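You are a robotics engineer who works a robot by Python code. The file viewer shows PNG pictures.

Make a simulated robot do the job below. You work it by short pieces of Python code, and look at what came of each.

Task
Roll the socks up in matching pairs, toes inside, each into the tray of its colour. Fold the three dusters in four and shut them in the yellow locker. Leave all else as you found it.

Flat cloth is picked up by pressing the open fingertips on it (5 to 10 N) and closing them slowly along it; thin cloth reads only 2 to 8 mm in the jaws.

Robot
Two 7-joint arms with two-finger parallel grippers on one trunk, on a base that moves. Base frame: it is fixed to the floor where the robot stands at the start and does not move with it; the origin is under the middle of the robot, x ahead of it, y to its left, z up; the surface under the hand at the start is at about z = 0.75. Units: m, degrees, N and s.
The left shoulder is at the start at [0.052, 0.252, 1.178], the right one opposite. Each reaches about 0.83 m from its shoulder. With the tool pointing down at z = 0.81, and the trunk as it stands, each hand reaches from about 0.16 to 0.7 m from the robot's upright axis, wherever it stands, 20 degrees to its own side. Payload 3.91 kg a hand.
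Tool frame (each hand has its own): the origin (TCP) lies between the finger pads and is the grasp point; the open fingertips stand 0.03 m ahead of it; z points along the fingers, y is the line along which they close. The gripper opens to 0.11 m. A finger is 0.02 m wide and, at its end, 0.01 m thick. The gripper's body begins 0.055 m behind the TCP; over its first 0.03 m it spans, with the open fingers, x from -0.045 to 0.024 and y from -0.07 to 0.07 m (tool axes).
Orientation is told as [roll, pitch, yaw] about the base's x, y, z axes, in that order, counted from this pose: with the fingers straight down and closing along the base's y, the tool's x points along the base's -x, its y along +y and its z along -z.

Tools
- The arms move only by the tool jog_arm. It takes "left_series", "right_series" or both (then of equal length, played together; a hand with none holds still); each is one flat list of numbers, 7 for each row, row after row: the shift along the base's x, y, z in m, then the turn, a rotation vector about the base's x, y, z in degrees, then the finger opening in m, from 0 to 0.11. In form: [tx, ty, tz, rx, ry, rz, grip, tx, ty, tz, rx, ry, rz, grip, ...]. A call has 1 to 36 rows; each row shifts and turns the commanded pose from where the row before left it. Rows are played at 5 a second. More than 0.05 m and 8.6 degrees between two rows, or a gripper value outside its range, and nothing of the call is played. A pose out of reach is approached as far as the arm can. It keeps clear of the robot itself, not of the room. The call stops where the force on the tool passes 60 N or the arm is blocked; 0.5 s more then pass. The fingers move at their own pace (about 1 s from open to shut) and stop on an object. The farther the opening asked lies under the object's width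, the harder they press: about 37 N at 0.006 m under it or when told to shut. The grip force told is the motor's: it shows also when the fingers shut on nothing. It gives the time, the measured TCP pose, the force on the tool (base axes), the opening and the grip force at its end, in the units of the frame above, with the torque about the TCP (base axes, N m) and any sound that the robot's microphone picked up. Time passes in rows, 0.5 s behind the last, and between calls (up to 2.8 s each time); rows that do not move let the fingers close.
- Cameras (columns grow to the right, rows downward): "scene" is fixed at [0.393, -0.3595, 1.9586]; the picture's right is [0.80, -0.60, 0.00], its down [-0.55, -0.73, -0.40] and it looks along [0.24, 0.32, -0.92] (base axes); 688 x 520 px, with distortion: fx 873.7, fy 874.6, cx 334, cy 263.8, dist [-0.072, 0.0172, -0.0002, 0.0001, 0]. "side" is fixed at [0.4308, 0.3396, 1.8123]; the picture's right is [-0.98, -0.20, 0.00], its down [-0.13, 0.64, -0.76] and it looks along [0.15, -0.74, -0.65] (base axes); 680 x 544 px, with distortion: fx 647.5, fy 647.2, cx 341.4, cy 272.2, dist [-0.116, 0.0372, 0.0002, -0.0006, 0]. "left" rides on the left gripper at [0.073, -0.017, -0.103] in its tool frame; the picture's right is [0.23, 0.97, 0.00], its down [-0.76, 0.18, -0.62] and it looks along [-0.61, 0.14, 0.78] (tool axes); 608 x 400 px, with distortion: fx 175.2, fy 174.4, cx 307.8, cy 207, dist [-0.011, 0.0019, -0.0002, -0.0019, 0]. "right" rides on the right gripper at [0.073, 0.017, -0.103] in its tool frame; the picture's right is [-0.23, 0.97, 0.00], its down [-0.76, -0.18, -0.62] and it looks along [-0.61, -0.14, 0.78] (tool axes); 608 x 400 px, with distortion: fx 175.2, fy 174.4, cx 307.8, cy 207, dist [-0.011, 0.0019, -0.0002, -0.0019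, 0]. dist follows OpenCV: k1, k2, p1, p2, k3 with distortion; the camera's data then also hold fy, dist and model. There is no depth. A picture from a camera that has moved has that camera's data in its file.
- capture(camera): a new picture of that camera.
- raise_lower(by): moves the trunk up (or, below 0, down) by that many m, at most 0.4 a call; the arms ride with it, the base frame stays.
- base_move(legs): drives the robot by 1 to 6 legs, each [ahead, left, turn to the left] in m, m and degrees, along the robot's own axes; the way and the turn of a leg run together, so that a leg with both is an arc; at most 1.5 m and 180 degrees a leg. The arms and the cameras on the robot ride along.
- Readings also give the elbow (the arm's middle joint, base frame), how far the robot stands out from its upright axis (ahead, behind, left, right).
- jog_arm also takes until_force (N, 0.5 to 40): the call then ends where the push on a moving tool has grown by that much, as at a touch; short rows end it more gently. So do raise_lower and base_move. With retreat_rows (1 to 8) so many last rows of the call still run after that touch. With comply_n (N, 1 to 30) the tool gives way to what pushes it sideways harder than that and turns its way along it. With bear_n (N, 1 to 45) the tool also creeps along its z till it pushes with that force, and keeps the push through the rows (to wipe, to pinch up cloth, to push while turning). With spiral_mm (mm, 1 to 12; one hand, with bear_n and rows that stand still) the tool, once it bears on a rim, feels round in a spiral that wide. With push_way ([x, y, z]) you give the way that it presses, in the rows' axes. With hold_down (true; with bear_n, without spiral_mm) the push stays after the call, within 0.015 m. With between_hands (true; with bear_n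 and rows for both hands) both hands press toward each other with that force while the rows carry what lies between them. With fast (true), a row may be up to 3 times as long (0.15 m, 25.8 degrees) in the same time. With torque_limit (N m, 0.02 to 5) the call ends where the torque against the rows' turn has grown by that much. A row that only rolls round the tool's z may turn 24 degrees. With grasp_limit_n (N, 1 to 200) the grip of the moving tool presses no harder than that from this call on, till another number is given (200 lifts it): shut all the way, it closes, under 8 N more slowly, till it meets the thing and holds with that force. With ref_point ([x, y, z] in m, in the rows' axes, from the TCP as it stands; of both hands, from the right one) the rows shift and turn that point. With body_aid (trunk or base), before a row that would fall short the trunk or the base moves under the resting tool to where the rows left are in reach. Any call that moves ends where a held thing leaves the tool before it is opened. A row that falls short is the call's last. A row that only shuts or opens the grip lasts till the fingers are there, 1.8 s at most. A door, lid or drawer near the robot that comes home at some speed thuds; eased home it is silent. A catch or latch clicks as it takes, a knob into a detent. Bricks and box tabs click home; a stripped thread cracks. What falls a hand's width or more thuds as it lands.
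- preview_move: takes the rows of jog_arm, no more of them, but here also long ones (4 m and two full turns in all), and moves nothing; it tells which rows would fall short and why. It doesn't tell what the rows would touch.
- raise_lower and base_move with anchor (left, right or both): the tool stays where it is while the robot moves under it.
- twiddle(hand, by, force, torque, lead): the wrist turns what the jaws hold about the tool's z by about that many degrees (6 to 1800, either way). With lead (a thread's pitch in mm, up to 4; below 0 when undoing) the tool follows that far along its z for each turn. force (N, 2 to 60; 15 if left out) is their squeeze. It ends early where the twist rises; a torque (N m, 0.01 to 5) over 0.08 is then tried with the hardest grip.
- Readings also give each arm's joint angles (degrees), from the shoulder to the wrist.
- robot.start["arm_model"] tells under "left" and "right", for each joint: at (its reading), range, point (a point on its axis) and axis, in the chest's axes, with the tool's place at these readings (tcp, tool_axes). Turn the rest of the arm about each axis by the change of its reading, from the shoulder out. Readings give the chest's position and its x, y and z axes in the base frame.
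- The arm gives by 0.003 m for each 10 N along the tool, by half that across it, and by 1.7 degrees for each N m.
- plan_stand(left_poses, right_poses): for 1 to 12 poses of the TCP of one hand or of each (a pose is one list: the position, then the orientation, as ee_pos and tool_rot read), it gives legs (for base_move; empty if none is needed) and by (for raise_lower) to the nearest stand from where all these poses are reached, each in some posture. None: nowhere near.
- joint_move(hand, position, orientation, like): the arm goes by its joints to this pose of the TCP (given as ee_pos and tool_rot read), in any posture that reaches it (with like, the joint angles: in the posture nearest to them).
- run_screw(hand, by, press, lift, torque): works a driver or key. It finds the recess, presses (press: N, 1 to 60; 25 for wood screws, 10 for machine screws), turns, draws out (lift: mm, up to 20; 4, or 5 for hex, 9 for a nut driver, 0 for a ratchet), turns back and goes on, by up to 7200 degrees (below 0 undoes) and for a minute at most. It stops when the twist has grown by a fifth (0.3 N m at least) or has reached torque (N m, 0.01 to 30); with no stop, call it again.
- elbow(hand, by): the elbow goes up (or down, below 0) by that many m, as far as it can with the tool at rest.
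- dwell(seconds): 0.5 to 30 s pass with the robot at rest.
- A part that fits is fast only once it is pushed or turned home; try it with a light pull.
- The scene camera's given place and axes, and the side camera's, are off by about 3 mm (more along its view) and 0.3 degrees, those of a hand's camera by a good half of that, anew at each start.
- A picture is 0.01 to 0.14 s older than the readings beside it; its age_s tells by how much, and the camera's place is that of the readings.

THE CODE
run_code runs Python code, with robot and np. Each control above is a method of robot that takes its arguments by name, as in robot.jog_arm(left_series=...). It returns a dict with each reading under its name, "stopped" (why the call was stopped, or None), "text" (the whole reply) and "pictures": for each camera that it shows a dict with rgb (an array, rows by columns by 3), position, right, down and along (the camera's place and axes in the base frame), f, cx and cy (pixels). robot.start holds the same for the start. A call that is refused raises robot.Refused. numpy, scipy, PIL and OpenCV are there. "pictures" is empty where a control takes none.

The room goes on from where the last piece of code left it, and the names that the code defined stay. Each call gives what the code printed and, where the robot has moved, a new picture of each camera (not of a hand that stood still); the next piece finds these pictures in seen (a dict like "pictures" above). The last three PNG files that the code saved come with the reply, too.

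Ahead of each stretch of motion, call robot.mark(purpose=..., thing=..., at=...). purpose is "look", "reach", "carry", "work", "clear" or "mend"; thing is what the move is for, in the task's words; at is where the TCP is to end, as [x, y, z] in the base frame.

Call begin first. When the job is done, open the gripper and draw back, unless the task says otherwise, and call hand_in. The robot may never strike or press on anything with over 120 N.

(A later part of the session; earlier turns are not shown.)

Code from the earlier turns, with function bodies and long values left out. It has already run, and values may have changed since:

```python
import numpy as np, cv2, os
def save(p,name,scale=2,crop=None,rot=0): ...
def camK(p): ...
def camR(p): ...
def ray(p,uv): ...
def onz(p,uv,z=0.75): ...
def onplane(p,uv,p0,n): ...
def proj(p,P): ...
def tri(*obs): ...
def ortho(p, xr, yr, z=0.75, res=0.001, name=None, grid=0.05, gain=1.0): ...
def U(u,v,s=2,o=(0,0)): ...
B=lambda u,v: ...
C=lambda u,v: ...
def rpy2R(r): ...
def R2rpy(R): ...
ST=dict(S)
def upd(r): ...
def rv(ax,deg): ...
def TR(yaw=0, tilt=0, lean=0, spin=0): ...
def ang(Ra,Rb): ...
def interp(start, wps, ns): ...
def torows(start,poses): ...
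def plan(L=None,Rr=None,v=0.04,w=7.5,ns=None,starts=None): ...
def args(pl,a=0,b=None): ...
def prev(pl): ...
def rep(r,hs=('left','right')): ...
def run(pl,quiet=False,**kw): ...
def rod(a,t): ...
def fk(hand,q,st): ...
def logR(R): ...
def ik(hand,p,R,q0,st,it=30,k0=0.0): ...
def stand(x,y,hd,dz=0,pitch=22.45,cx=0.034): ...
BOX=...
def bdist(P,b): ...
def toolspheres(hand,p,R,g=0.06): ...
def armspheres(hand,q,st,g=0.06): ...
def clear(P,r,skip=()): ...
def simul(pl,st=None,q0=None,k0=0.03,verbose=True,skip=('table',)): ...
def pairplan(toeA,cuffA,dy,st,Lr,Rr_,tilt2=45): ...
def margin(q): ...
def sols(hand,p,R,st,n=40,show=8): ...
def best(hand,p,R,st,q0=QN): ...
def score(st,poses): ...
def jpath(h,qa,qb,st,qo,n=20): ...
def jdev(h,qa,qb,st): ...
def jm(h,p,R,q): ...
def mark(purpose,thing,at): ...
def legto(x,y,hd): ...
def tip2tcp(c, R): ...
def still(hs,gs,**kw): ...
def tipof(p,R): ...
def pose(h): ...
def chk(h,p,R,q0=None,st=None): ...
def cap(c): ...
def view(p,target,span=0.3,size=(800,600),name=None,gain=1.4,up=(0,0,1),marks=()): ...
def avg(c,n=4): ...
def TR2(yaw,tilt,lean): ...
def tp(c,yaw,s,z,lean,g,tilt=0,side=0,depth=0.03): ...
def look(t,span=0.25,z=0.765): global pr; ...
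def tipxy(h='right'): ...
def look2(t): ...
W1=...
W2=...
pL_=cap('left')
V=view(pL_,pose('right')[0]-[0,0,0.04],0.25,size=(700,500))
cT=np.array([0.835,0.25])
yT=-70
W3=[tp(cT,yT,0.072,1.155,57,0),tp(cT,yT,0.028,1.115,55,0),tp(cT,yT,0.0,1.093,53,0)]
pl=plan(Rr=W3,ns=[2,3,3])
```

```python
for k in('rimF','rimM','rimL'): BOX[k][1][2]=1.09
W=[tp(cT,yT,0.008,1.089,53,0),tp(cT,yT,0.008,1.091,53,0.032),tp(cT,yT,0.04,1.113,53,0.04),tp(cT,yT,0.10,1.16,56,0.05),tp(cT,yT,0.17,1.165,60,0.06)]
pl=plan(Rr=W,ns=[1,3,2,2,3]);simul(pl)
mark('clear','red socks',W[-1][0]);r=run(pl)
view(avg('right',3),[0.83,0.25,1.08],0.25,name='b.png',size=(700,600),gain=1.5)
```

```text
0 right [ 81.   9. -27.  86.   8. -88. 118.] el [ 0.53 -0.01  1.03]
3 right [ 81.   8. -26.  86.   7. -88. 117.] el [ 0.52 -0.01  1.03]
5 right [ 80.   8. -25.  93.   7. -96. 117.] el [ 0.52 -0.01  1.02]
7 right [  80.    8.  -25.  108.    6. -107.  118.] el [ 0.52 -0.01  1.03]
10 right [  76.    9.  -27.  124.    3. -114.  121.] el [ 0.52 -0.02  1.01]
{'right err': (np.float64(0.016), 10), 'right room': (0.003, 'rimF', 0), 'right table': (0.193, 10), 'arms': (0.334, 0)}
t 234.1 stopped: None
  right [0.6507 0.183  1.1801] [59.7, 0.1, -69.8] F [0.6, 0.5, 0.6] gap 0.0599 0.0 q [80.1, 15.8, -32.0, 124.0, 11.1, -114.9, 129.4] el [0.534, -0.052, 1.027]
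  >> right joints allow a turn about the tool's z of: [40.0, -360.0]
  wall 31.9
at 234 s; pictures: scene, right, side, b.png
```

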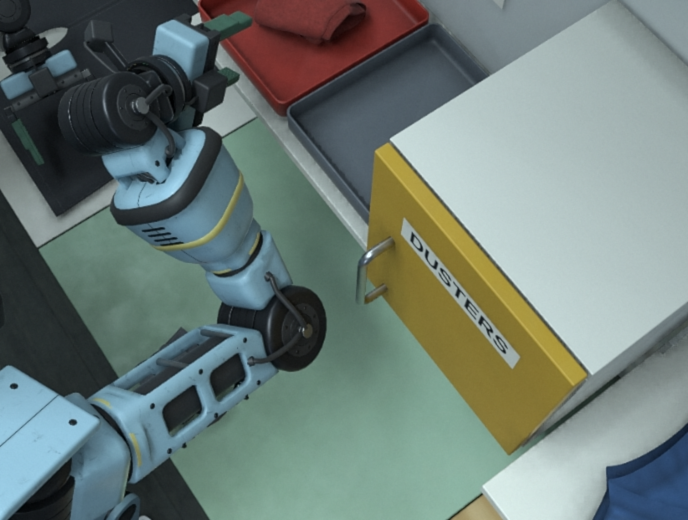

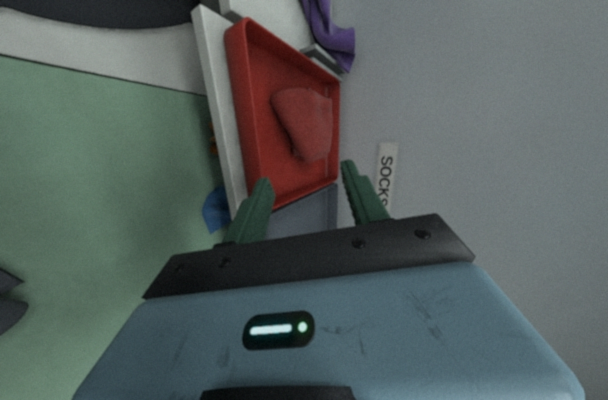

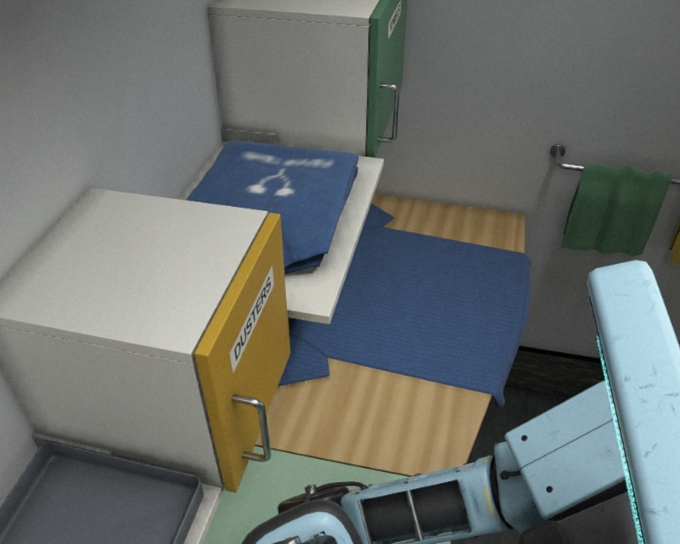

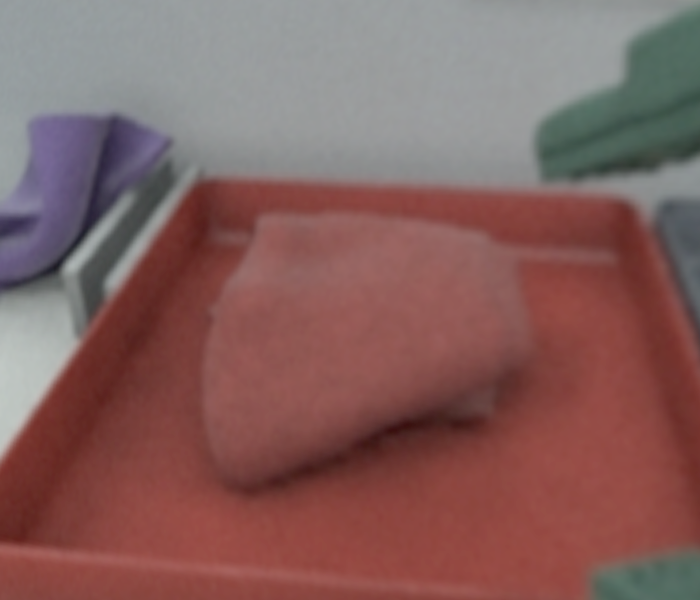

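```python
ps_=avg('scene',3);save(ps_,'a.png',6,crop=(230,0,400,80))
ortho(avg('right',3),(0.68,0.96),(0.12,0.38),z=1.075,res=0.0004,name='o2.png',grid=0.02,gain=1.3)
view(avg('left',6),[0.43,0.07,0.77],0.16,name='b.png',size=(800,500),gain=1.8)
```

```text
at 234 s; pictures: a.png, o2.png, b.png
```

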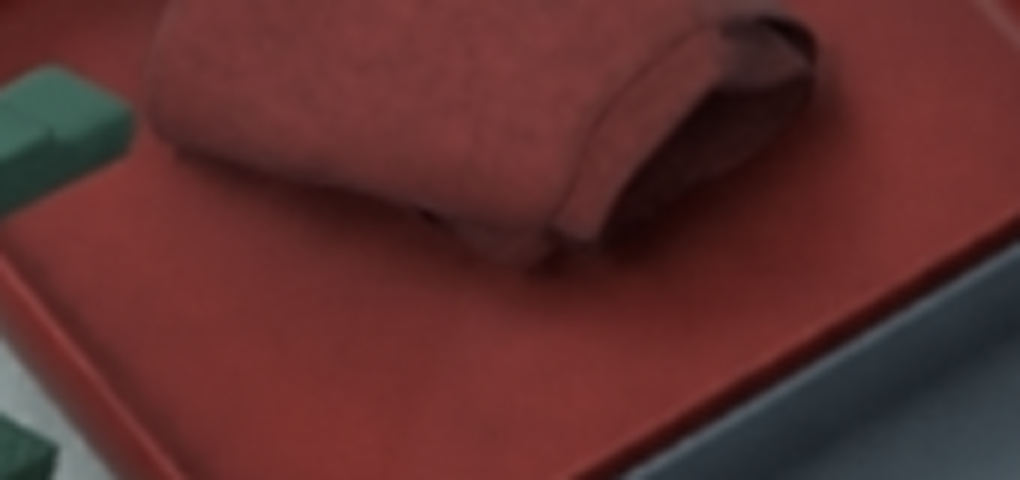

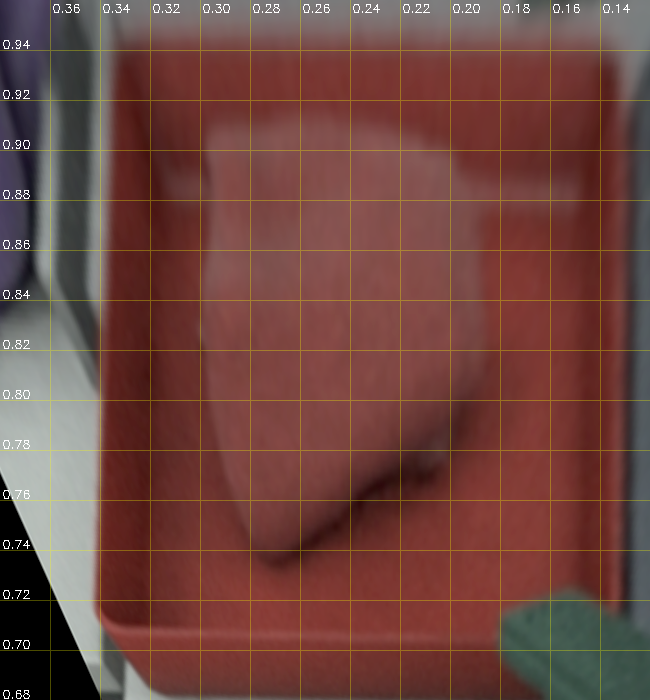

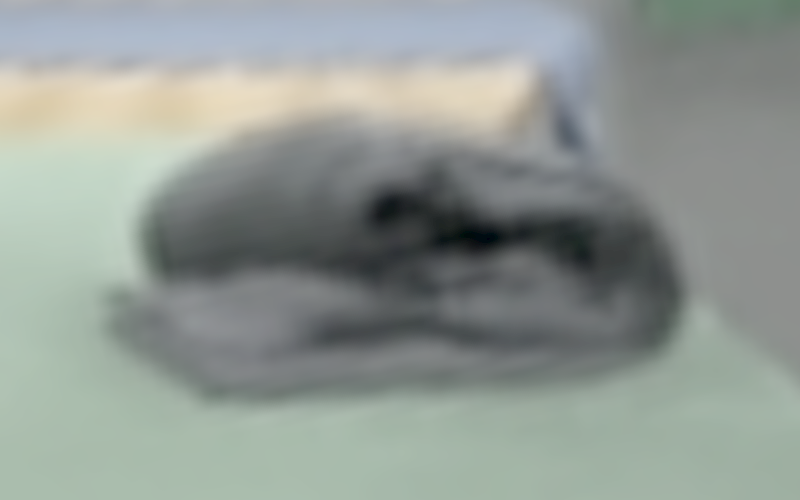

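```python
W=[([0.58,0.15,1.08],TR(20,58,0,-55),0.05),([0.53,0.09,0.93],TR(15,30,0,-15),0.05),([0.505,0.06,0.85],TR(12,0),0.05)]
print(ang(pose('right')[1],TR(20,60,0,-90)),ang(pose('right')[1],TR(20,60,0,90)))
pl=plan(Rr=W,ns=[4,6,5]);simul(pl);prev(pl)
```

```text
0.3743054840229852 179.9860181839593
4 right [  78.   34.  -54.  141.   17. -113.  122.] el [ 0.53 -0.15  1.03]
10 right [  73.   48.  -68.  141.   36. -104.  101.] el [ 0.51 -0.23  1.03]
15 right [ 71.  51. -71. 127.  62. -94.  82.] el [ 0.5  -0.25  1.03]
{'right err': (np.float64(0.01), 0), 'right room': (0.02, 'handle', 2), 'right table': (0.155, 15), 'arms': (0.314, 15)}
rows 16 [5, 6, 5] | every row is in reach
at 234 s; pictures: scene, side
```

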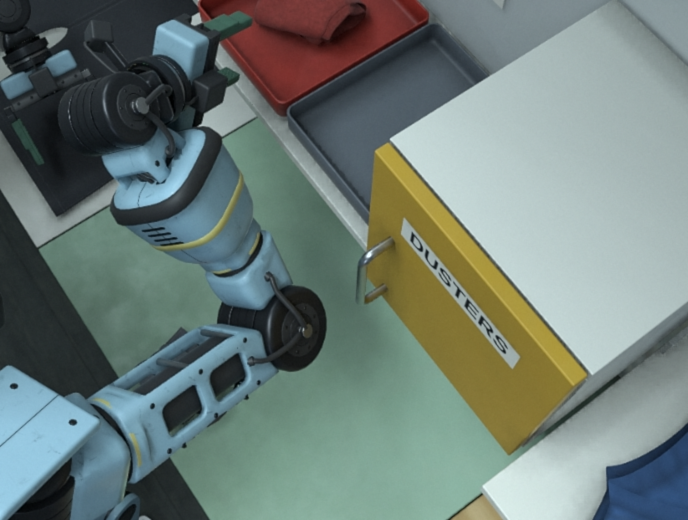

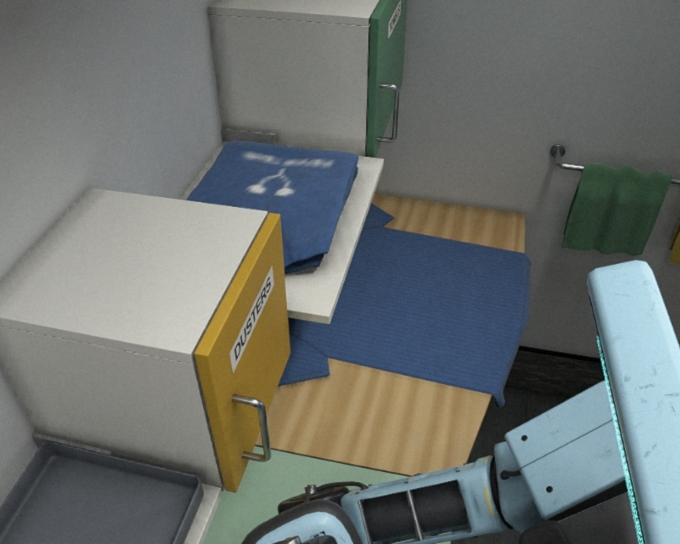

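```python
W=[([0.61,0.19,1.11],TR(20,68,0,-80),0.05),([0.57,0.17,0.95],TR(20,58,0,-45),0.05),([0.53,0.10,0.86],TR(15,30,0,-12),0.05),([0.505,0.062,0.84],TR(12,0),0.05)]
pl=plan(Rr=W,ns=[2,5,6,4]);simul(pl);simul(pl,k0=0,verbose=False)
```

```text
1 right [  68.   21.  -44.  134.   -4. -107.  128.] el [ 0.5  -0.09  0.97]
6 right [ 53.  30. -56. 134.  -9. -97. 107.] el [ 0.45 -0.17  0.93]
12 right [  49.   40.  -55.  134.   17. -101.   84.] el [ 0.44 -0.22  0.95]
16 right [  55.   45.  -53.  126.   54. -103.   75.] el [ 0.47 -0.24  0.98]
{'right err': (np.float64(0.0), 16), 'right room': (0.062, 'handle', 0), 'right table': (0.115, 7), 'arms': (0.259, 7)}
{'right err': (np.float64(0.0), 16), 'right room': (0.058, 'handle', 0), 'right table': (0.144, 12), 'arms': (0.259, 7)}
at 234 s; pictures: none, as the robot has not moved
```

```python
mark('mend','grey socks',W[-1][0]);r=run(pl)
pr=avg('right',4);ortho(pr,(0.34,0.58),(-0.06,0.18),z=0.762,name='o2.png',res=0.0003,gain=1.7,grid=0.02)
view(avg('left',4),[0.46,0.06,0.78],0.2,name='a.png',size=(800,500),gain=1.6)
```

```text
t 237.9 stopped: None
  right [0.5048 0.0617 0.8401] [0.3, 0.0, 12.1] F [0.7, 0.1, 0.0] gap 0.0501 0.1 q [63.6, 49.4, -63.1, 126.7, 58.4, -96.7, 79.1] el [0.4859, -0.2461, 1.0079]
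  >> right joints allow a turn about the tool's z of: [100.0, -260.0]
  wall 6.0
at 238 s; pictures: scene, right, side, o2.png, a.png
```

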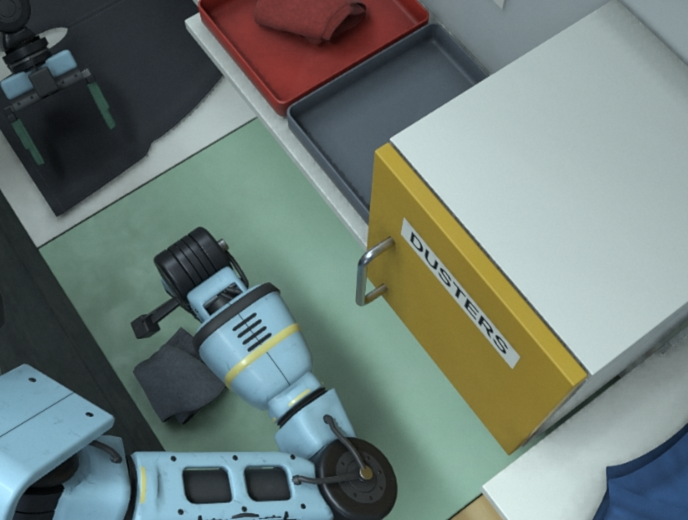

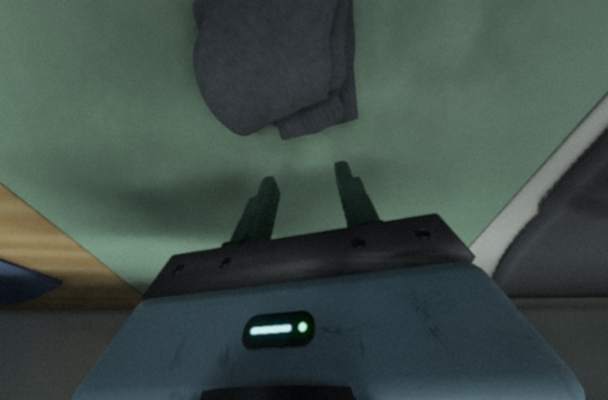

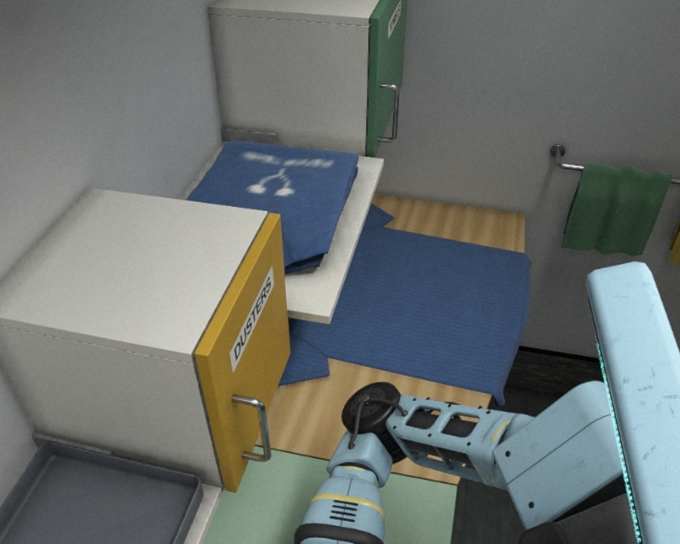

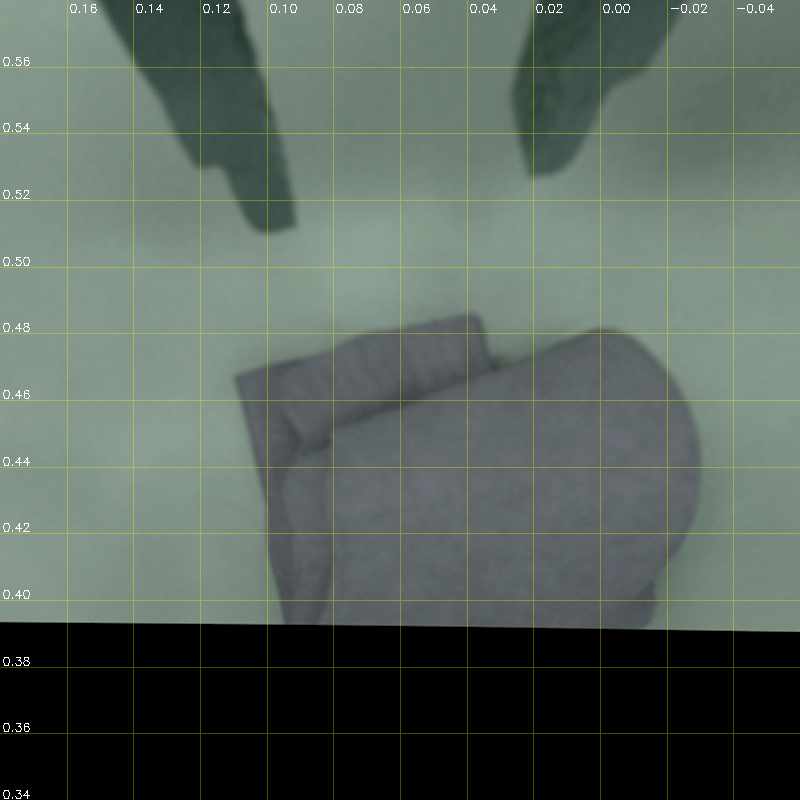

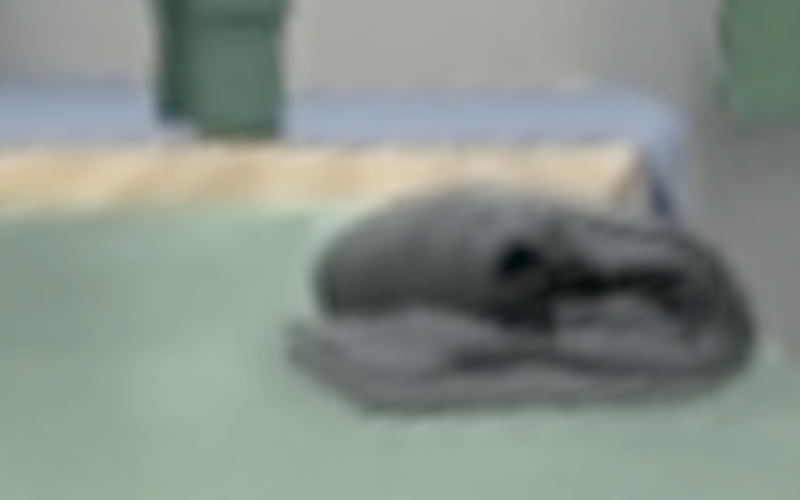

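```python
W=[([0.476,0.069,0.81],TR(14,0),0.045),([0.469,0.067,0.79],TR(14,0),0.045)]
pl=plan(Rr=W,ns=[2,2]);mark('mend','grey socks',[0.469,0.067,0.784]);r=run(pl)
r=still(('right',),[0.045]*4+[0.037,0.029,0.021,0.013,0.005,0,0],bear_n=7)
view(avg('left',4),[0.46,0.06,0.78],0.2,name='a.png',size=(800,500),gain=1.6)
```

```text
t 239.0 stopped: None
  right [0.4688 0.067  0.7903] [-0.1, -0.2, 14.0] F [0.4, 0.0, 0.1] gap 0.0451 0.1 q [57.9, 46.8, -68.3, 126.2, 49.2, -93.3, 80.4] el [0.469, -0.2411, 0.982]
  >> right joints allow a turn about the tool's z of: [120.0, -270.0]
  wall 4.4
t 242.7 stopped: None
  right [0.4685 0.0676 0.7827] [-0.2, -0.5, 14.2] F [0.9, 0.7, 5.5] gap 0.007 23.2 q [57.2, 46.5, -68.7, 125.4, 47.9, -92.6, 80.0] el [0.467, -0.2412, 0.9789]
  >> right joints allow a turn about the tool's z of: [120.0, -280.0]
at 243 s; pictures: scene, right, side, a.png
```

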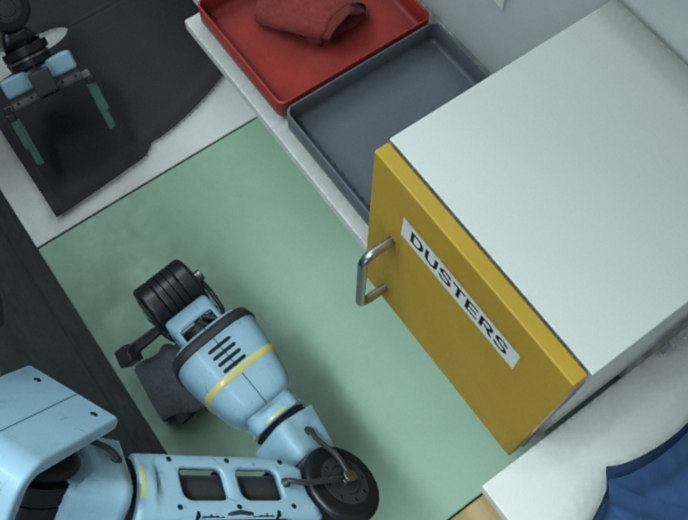

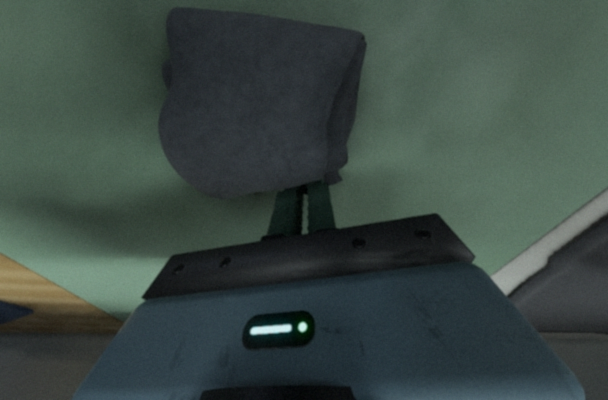

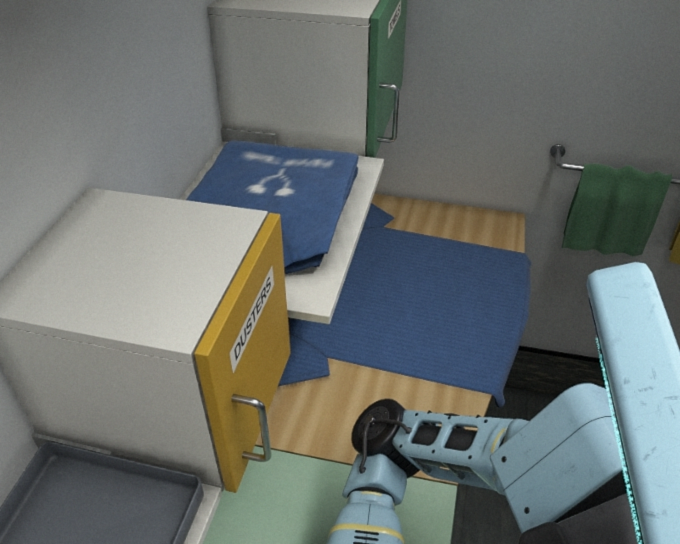

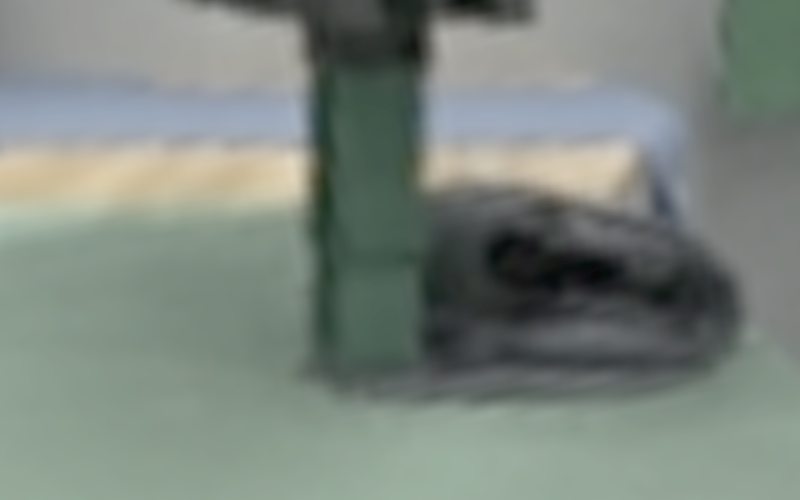

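```python
W=[([0.53,0.12,0.81],TR(14,15),0),([0.56,0.19,0.90],TR(14,45)),([0.58,0.24,1.05],TR(14,68)),([0.58,0.27,1.21],TR(14,75))]
pl=plan(Rr=W,ns=[4,5,5,5]);simul(pl);simul(pl,k0=0,verbose=False);prev(pl)
```

```text
3 right [ 64.  40. -70. 121.  38. -93.  81.] el [ 0.49 -0.2   0.98]
8 right [  71.   31.  -76.  125.   10. -103.   85.] el [ 0.51 -0.14  0.99]
13 right [  83.   21.  -73.  126.   -4. -113.   77.] el [ 0.54 -0.07  1.03]
18 right [  82.   -1.  -47.  121.  -20. -114.   41.] el [0.5  0.05 1.03]
{'right err': (np.float64(0.036), 17), 'right room': (0.033, 'handle', 13), 'right table': (0.089, 0), 'arms': (0.216, 10)}
{'right err': (np.float64(0.029), 16), 'right room': (0.016, 'handle', 14), 'right table': (0.089, 0), 'arms': (0.216, 10)}
rows 19 [4, 5, 5, 5] | every row is in reach
at 243 s; pictures: scene, side
```

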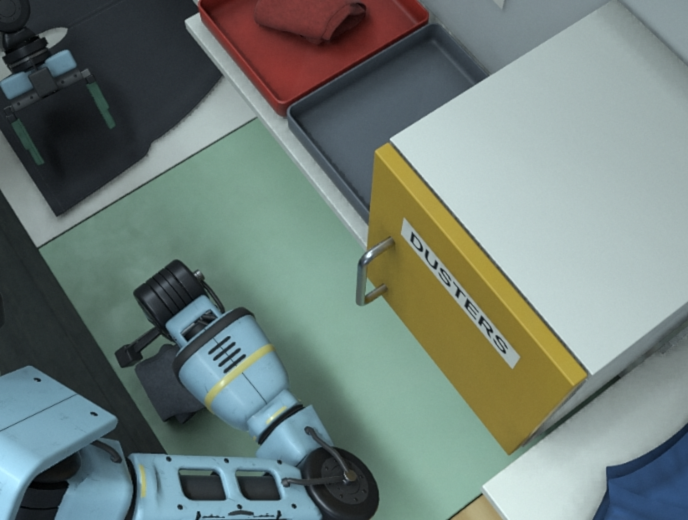

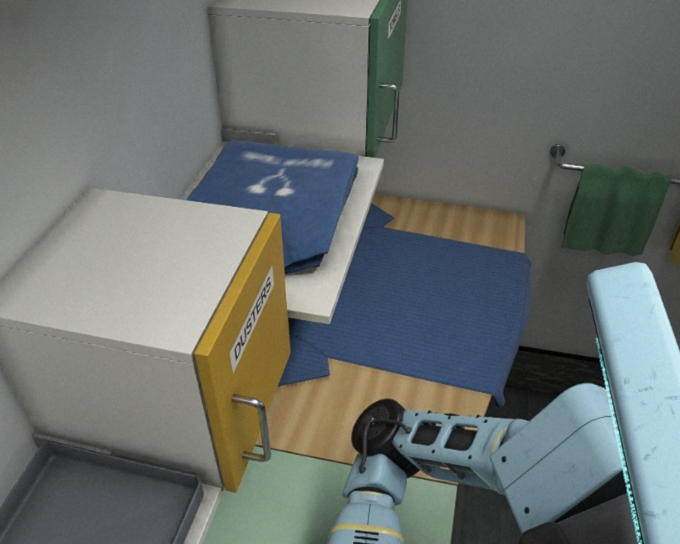

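```python
W=[([0.52,0.10,0.81],TR(20,15),0),([0.54,0.16,0.90],TR(40,50)),([0.52,0.22,1.06],TR(62,72)),([0.47,0.27,1.235],TR(80,80))]
pl=plan(Rr=W,ns=[4,5,5,5]);simul(pl);simul(pl,k0=0,verbose=False)
W2=[([0.47,0.26,1.15],TR(82,80)),([0.47,0.08,0.97],TR(84,78)),([0.47,-0.09,0.82],TR(86,70))]
simul(plan(Rr=W+W2,ns=[4,5,5,5,3,7,7]))
```

```text
3 right [ 62.  45. -70. 125.  38. -91.  76.] el [ 0.48 -0.23  0.99]
8 right [ 62.  47. -72. 136.   7. -77.  66.] el [ 0.48 -0.24  0.99]
13 right [ 72.  47. -62. 143.  16. -60.  55.] el [ 0.51 -0.23  1.03]
18 right [ 96.  36. -52. 139.  48. -58.  47.] el [ 0.56 -0.15  1.12]
{'right err': (np.float64(0.01), 14), 'right room': (0.0, 'handle', 18), 'right table': (0.089, 0), 'arms': (0.265, 9)}
{'right err': (np.float64(0.01), 14), 'right room': (0.008, 'handle', 18), 'right table': (0.089, 0), 'arms': (0.265, 9)}
3 right [ 62.  45. -70. 125.  38. -91.  76.] el [ 0.48 -0.23  0.99]
8 right [ 62.  47. -72. 136.   7. -77.  66.] el [ 0.48 -0.24  0.99]
13 right [ 72.  47. -62. 143.  16. -60.  55.] el [ 0.51 -0.23  1.03]
19 right [ 95.  36. -50. 139.  48. -59.  46.] el [ 0.56 -0.15  1.11]
22 right [ 80.  41. -54. 142.  38. -49.  41.] el [ 0.53 -0.19  1.05]
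29 right [ 14.  81. -30. 141.  18.   4.  35.] el [ 0.38 -0.39  1.11]
36 right [-44.  80.   8. 113.   4.  37.  31.] el [ 0.34 -0.41  1.13]
{'right err': (np.float64(0.047), 26), 'right room': (-0.002, 'handle', 18), 'right table': (0.018, 36), 'arms': (0.265, 9)}
at 243 s; pictures: none, as the robot has not moved
```

```python
for sx,sy,hd in[(-0.01,0.11,23),(0.0,0.14,15),(-0.02,0.14,20)]:
    st=stand(sx,sy,hd);print(sx,sy,hd)
    q,e=ik('right',*pose('right'),ST['right_joint angles'],st)
    W=[([0.52,0.10,0.81],TR(20,15),0),([0.54,0.16,0.90],TR(40,50)),([0.53,0.22,1.06],TR(60,70)),([0.49,0.27,1.235],TR(72,78))]
    W2=[([0.49,0.26,1.15],TR(72,78)),([0.52,0.08,0.97],TR(72,74)),([0.55,-0.09,0.82],TR(72,66))]
    simul(plan(Rr=W+W2,ns=[4,5,5,5,3,7,7]),st,q0={'right':q})
```

```text
-0.01 0.11 23
3 right [ 68.  43. -66. 108.  45. -84.  61.] el [ 0.4  -0.22  1.  ]
8 right [ 65.  47. -64. 120.  19. -63.  55.] el [ 0.39 -0.24  1.01]
13 right [ 75.  47. -56. 125.  32. -47.  41.] el [ 0.41 -0.23  1.04]
18 right [ 95.  38. -50. 121.  54. -52.  33.] el [ 0.46 -0.17  1.11]
21 right [ 82.  42. -52. 125.  45. -45.  32.] el [ 0.43 -0.2   1.06]
28 right [ 86.  77. -91. 122.  64.   3.   6.] el [ 0.35 -0.36  1.13]
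35 right [  85.   80. -112.   94.   24.   33.   37.] el [ 0.33 -0.37  1.13]
{'right err': (np.float64(0.0), 35), 'right room': (0.092, 'locker', 29), 'right table': (0.027, 35), 'arms': (0.261, 6)}
0.0 0.14 15
3 right [ 71.  38. -68. 105.  45. -84.  56.] el [ 0.37 -0.21  1.  ]
8 right [ 68.  42. -65. 118.  22. -61.  49.] el [ 0.36 -0.23  1.  ]
13 right [ 78.  42. -59. 122.  37. -45.  35.] el [ 0.39 -0.23  1.04]
18 right [ 96.  33. -52. 119.  59. -50.  28.] el [ 0.43 -0.17  1.11]
21 right [ 84.  36. -55. 123.  50. -43.  26.] el [ 0.41 -0.2   1.06]
28 right [ 64.  68. -62. 118. 114. -12. -50.] el [ 0.3  -0.35  1.08]
35 right [ 24.  59. -20.  88. 130. -45. -90.] el [ 0.22 -0.35  1.  ]
{'right err': (np.float64(0.0), 35), 'right room': (0.092, 'locker', 29), 'right table': (0.027, 35), 'arms': (0.221, 9)}
-0.02 0.14 20
3 right [ 69.  43. -66. 106.  46. -82.  56.] el [ 0.37 -0.21  1.01]
8 right [ 65.  48. -62. 119.  23. -59.  50.] el [ 0.36 -0.23  1.01]
13 right [ 76.  48. -56. 123.  38. -44.  35.] el [ 0.38 -0.23  1.05]
18 right [ 95.  40. -50. 120.  60. -49.  28.] el [ 0.43 -0.17  1.11]
21 right [ 82.  43. -52. 124.  52. -41.  26.] el [ 0.41 -0.2   1.06]
28 right [ 52.  73. -50. 118. 123. -13. -58.] el [ 0.29 -0.34  1.08]
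35 right [ 15.  58.  -8.  87. 130. -47. -90.] el [ 0.22 -0.34  1.  ]
{'right err': (np.float64(0.0), 35), 'right room': (0.092, 'locker', 29), 'right table': (0.027, 35), 'arms': (0.265, 6)}
at 243 s; pictures: none, as the robot has not moved
```

```python
st=stand(0.0,0.12,21);q,e=ik('right',*pose('right'),ST['right_joint angles'],st)
W=[([0.52,0.10,0.81],TR(20,15),0),([0.54,0.16,0.90],TR(42,45)),([0.53,0.22,1.06],TR(64,62)),([0.50,0.27,1.24],TR(85,66))]
W2=[([0.50,0.26,1.15],TR(86,62)),([0.515,0.09,0.97],TR(88,48)),([0.53,-0.08,0.82],TR(88,38))]
simul(plan(Rr=W+W2,ns=[4,5,5,5,3,7,7]),st,q0={'right':q})
mark('mend','grey socks',pose('right')[0])
r=upd(robot.base_move(legs=[legto(0.0,0.12,21)],anchor='right'));rep(r);print(ST['robot x, y, heading'])
```

```text
3 right [ 68.  42. -67. 109.  45. -84.  61.] el [ 0.4  -0.22  1.  ]
8 right [ 68.  46. -64. 120.  27. -65.  50.] el [ 0.39 -0.23  1.01]
13 right [ 80.  46. -57. 123.  47. -53.  31.] el [ 0.42 -0.22  1.06]
19 right [101.  35. -49. 109.  84. -60.   7.] el [ 0.47 -0.15  1.14]
22 right [ 91.  38. -52. 114.  80. -57.   3.] el [ 0.45 -0.18  1.09]
29 right [ 66.  64. -50. 118.  93. -52. -27.] el [ 0.36 -0.32  1.07]
36 right [ 43.  76. -47. 102. 108. -45. -65.] el [ 0.3  -0.37  1.09]
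{'right err': (np.float64(0.0), 36), 'right room': (0.044, 'handle', 31), 'right table': (0.089, 0), 'arms': (0.252, 6)}
t 245.0 stopped: None
  left [0.4226 0.4432 0.8404] [0.3, -48.0, -97.5] F [-0.6, 1.5, -1.0] gap 0.11 0.0 q [86.8, 34.7, -83.0, 68.0, 122.9, -75.5, -97.4] el [0.1471, 0.6229, 1.0549]
  right [0.469  0.0679 0.7826] [-0.1, 0.1, 14.0] F [0.0, -1.0, 4.3] gap 0.007 23.4 q [63.7, 43.6, -64.8, 108.6, 54.9, -89.9, 64.1] el [0.3828, -0.2271, 0.9912]
[-0.0036, 0.1223, 20.8]
at 245 s; pictures: scene, left, side
```

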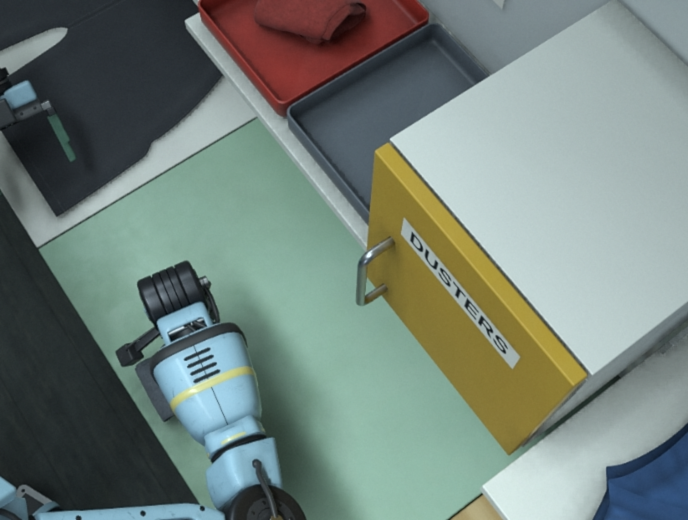

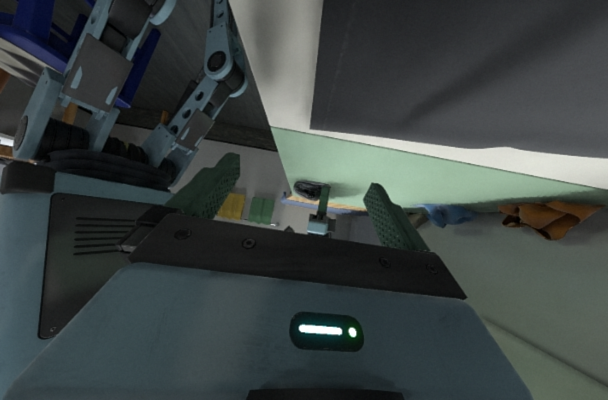

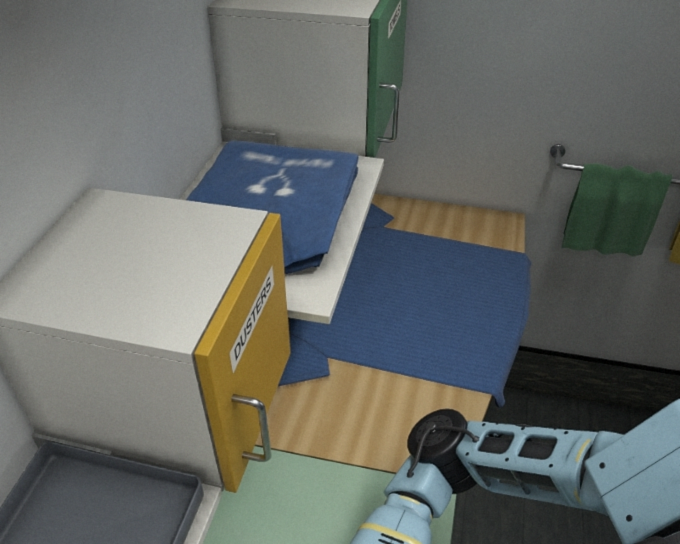

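```python
pl=plan(Rr=W,ns=[4,5,6,6]);simul(pl,verbose=False)
mark('mend','grey socks',W[-1][0]);r=run(pl)
view(avg('left',3),[0.5,0.27,0.82],0.3,name='a.png',size=(700,600),gain=1.5)
view(avg('right',3),[0.5,0.29,0.95],0.45,name='b.png',size=(700,700),gain=1.5,up=(0,1,0))
```

```text
{'right err': (np.float64(0.0), 20), 'right room': (0.081, 'handle', 20), 'right table': (0.089, 0), 'arms': (0.251, 6)}
t 249.7 stopped: None
  right [0.5013 0.2698 1.2408] [0.6, -65.9, 84.3] F [1.9, 0.2, 1.4] gap 0.0059 20.1 q [104.2, 36.9, -53.8, 109.1, 86.2, -56.2, 7.6] el [0.4661, -0.1641, 1.156]
  >> right joints allow a turn about the tool's z of: [170.0, -180.0]
  wall 88.0
at 250 s; pictures: scene, right, side, a.png, b.png
```

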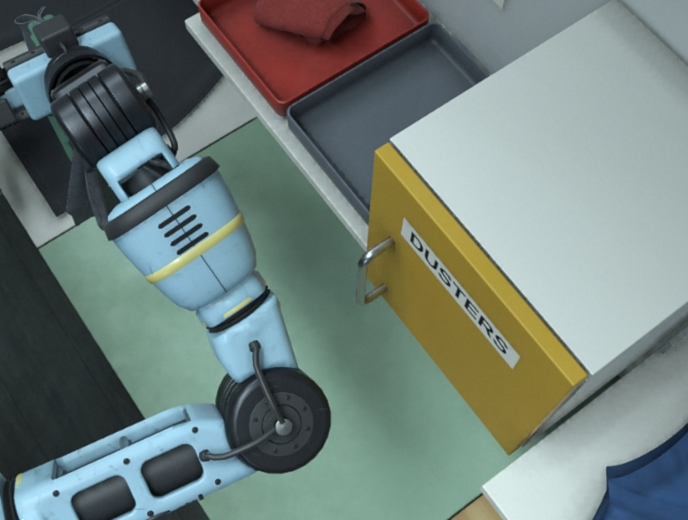

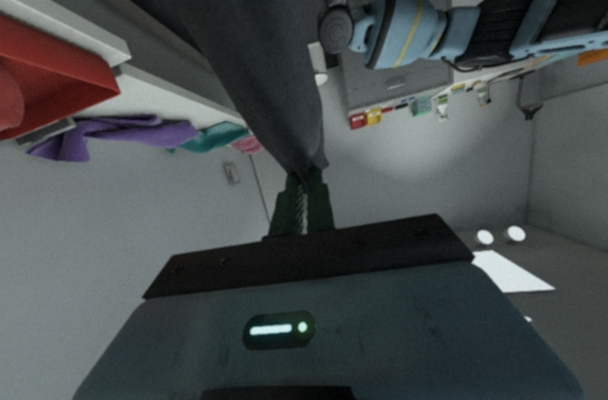

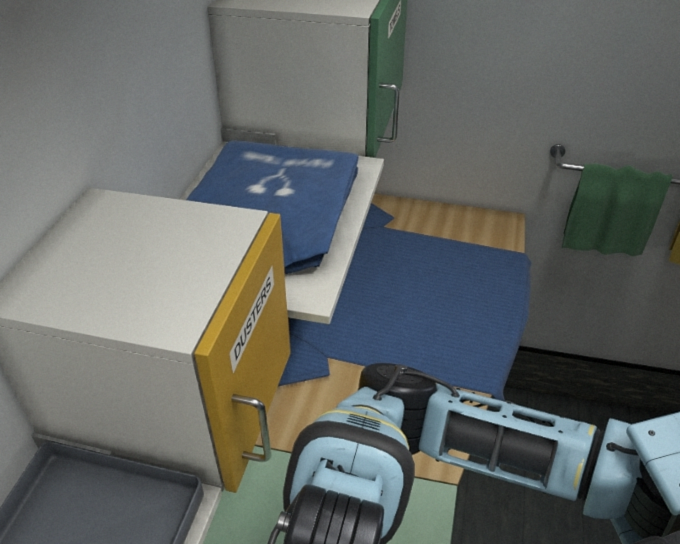

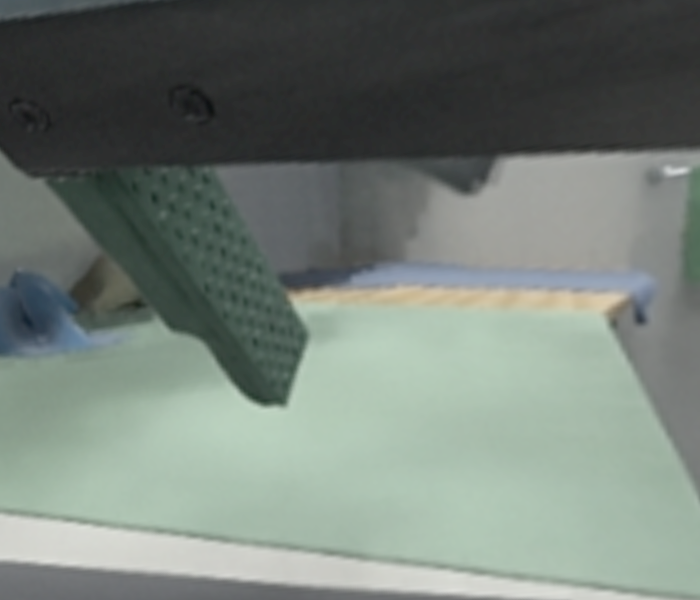

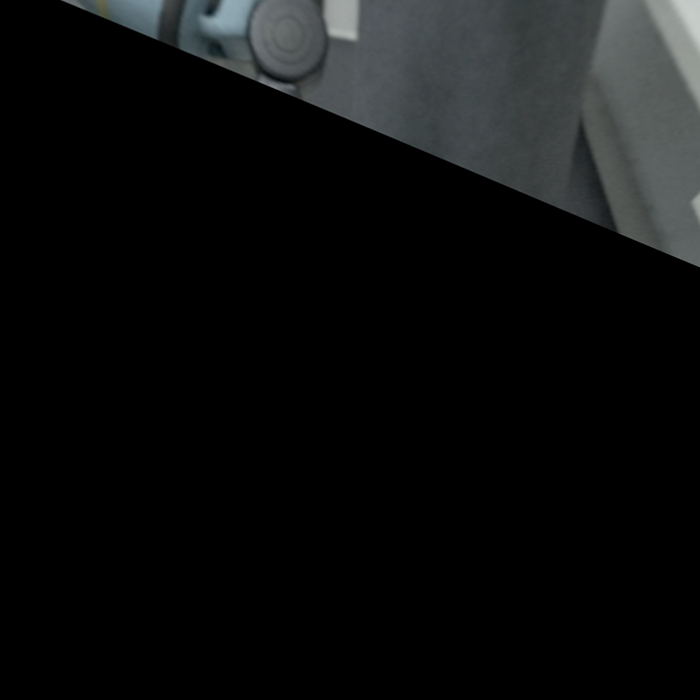

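```python
pl=plan(Rr=[([0.515,0.27,1.155],TR(87,62))],ns=[4]);simul(pl,verbose=False)
r=run(pl)
V=view(avg('left',4),[0.48,0.28,0.81],0.22,name='a.png',size=(700,600),gain=1.5)
save(avg('scene',2),'b.png',4,crop=(0,60,240,320))
```

```text
{'right err': (np.float64(0.0), 3), 'right room': (0.077, 'handle', 2), 'right table': (0.299, 3), 'arms': (0.28, 3)}
t 254.2 stopped: None
  right [0.5149 0.2695 1.1554] [-0.5, -62.1, 87.7] F [2.2, 0.2, 1.7] gap 0.0059 20.1 q [95.7, 38.3, -56.5, 108.8, 85.3, -53.6, -1.4] el [0.458, -0.174, 1.1141]
  >> right joints allow a turn about the tool's z of: [170.0, -170.0]
  wall 53.3
at 254 s; pictures: scene, right, side, a.png, b.png
```

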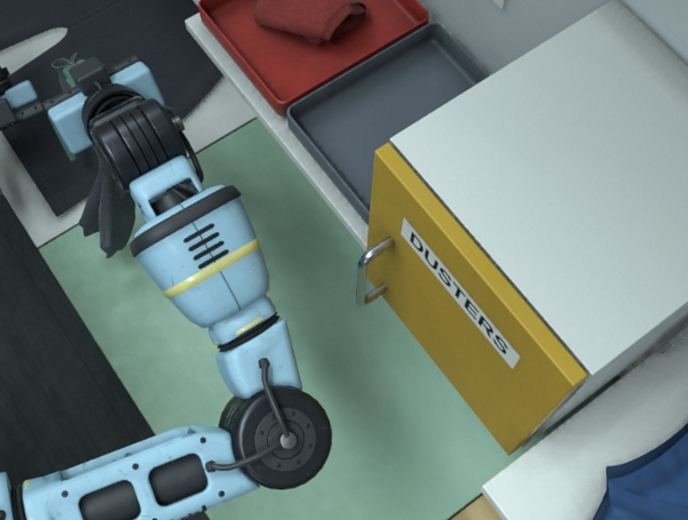

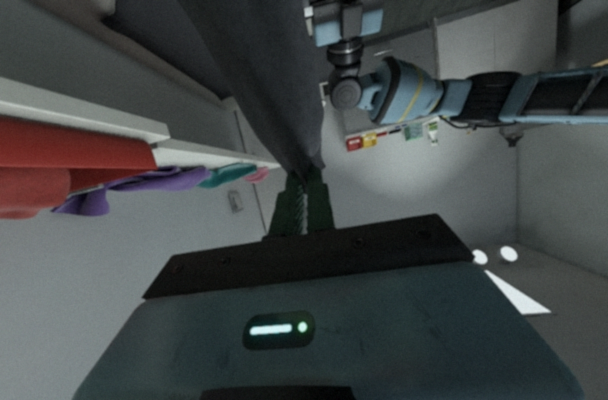

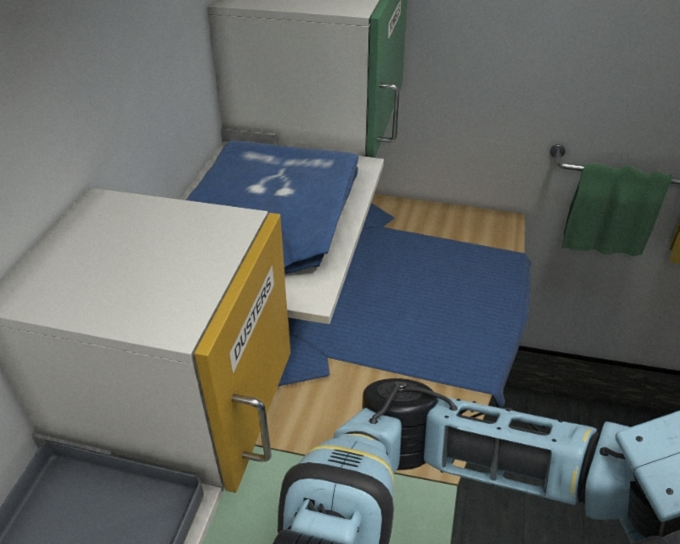

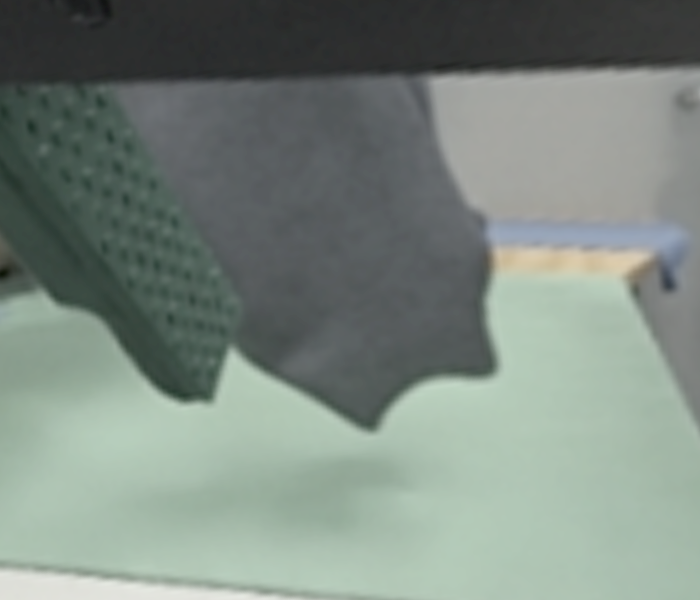

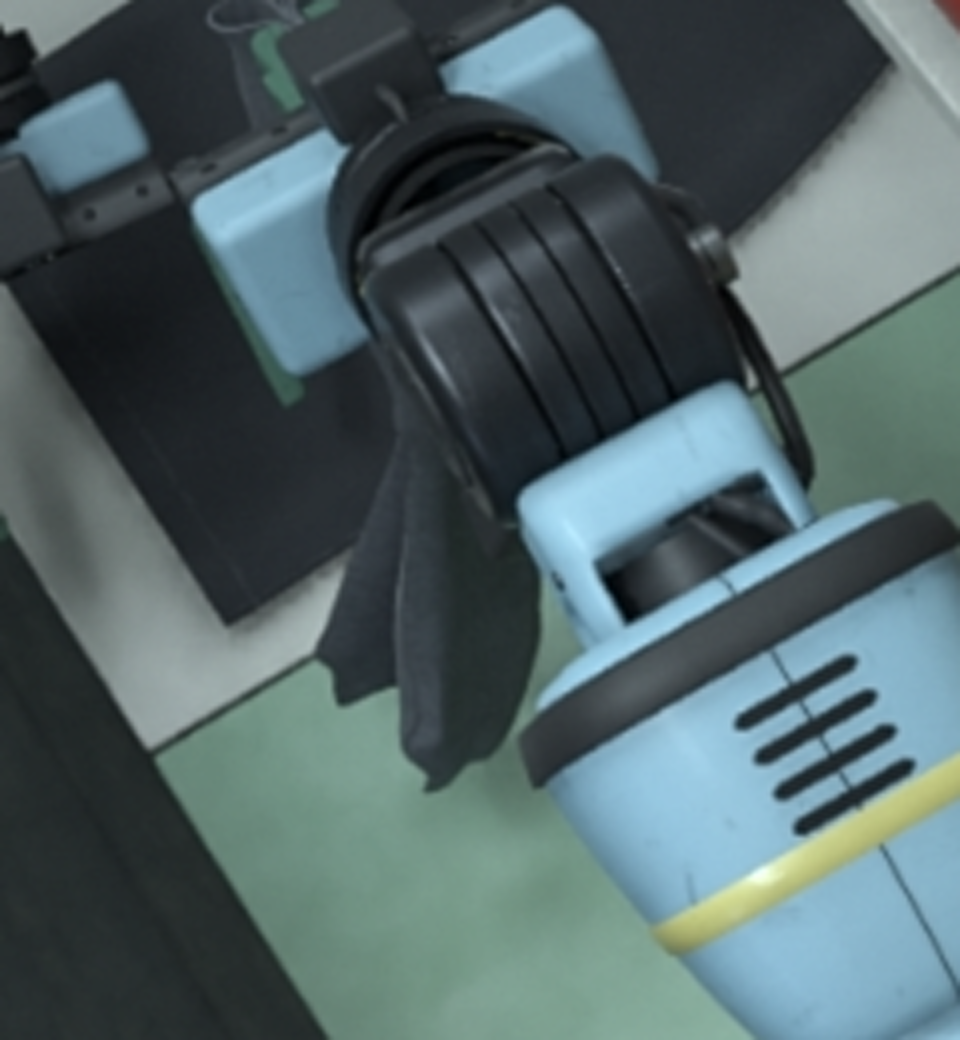

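```python
W2=[([0.515,0.235,1.125],TR(87,60)),([0.51,0.075,0.97],TR(88,50)),([0.51,-0.07,0.84],TR(88,40)),([0.51,-0.115,0.80],TR(88,36))]
pl=plan(Rr=W2,ns=[2,7,6,3]);simul(pl)
r=run(pl)
ortho(avg('scene',2),(0.33,0.78),(-0.25,0.38),z=0.757,name='o1.png',res=0.0007,gain=1.3)
```

```text
1 right [ 91.  44. -55. 113.  86. -54.  -4.] el [ 0.44 -0.21  1.1 ]
8 right [ 66.  69. -51. 119.  97. -47. -31.] el [ 0.35 -0.34  1.09]
14 right [ 45.  81. -50. 108. 110. -41. -63.] el [ 0.3  -0.38  1.11]
17 right [ 39.  81. -50. 102. 112. -41. -71.] el [ 0.29 -0.38  1.11]
{'right err': (np.float64(0.0), 17), 'right room': (0.052, 'handle', 9), 'right table': (0.074, 17), 'arms': (0.283, 0)}
t 258.4 stopped: None
  right [ 0.5099 -0.1154  0.7994] [0.2, -35.9, 87.6] F [1.1, 0.2, 1.4] gap 0.0059 19.5 q [48.8, 81.8, -60.6, 102.1, 114.2, -39.1, -71.9] el [0.298, -0.3841, 1.119]
  >> right joints allow a turn about the tool's z of: [240.0, -100.0]
  wall 62.3
at 258 s; pictures: scene, right, side, o1.png
```

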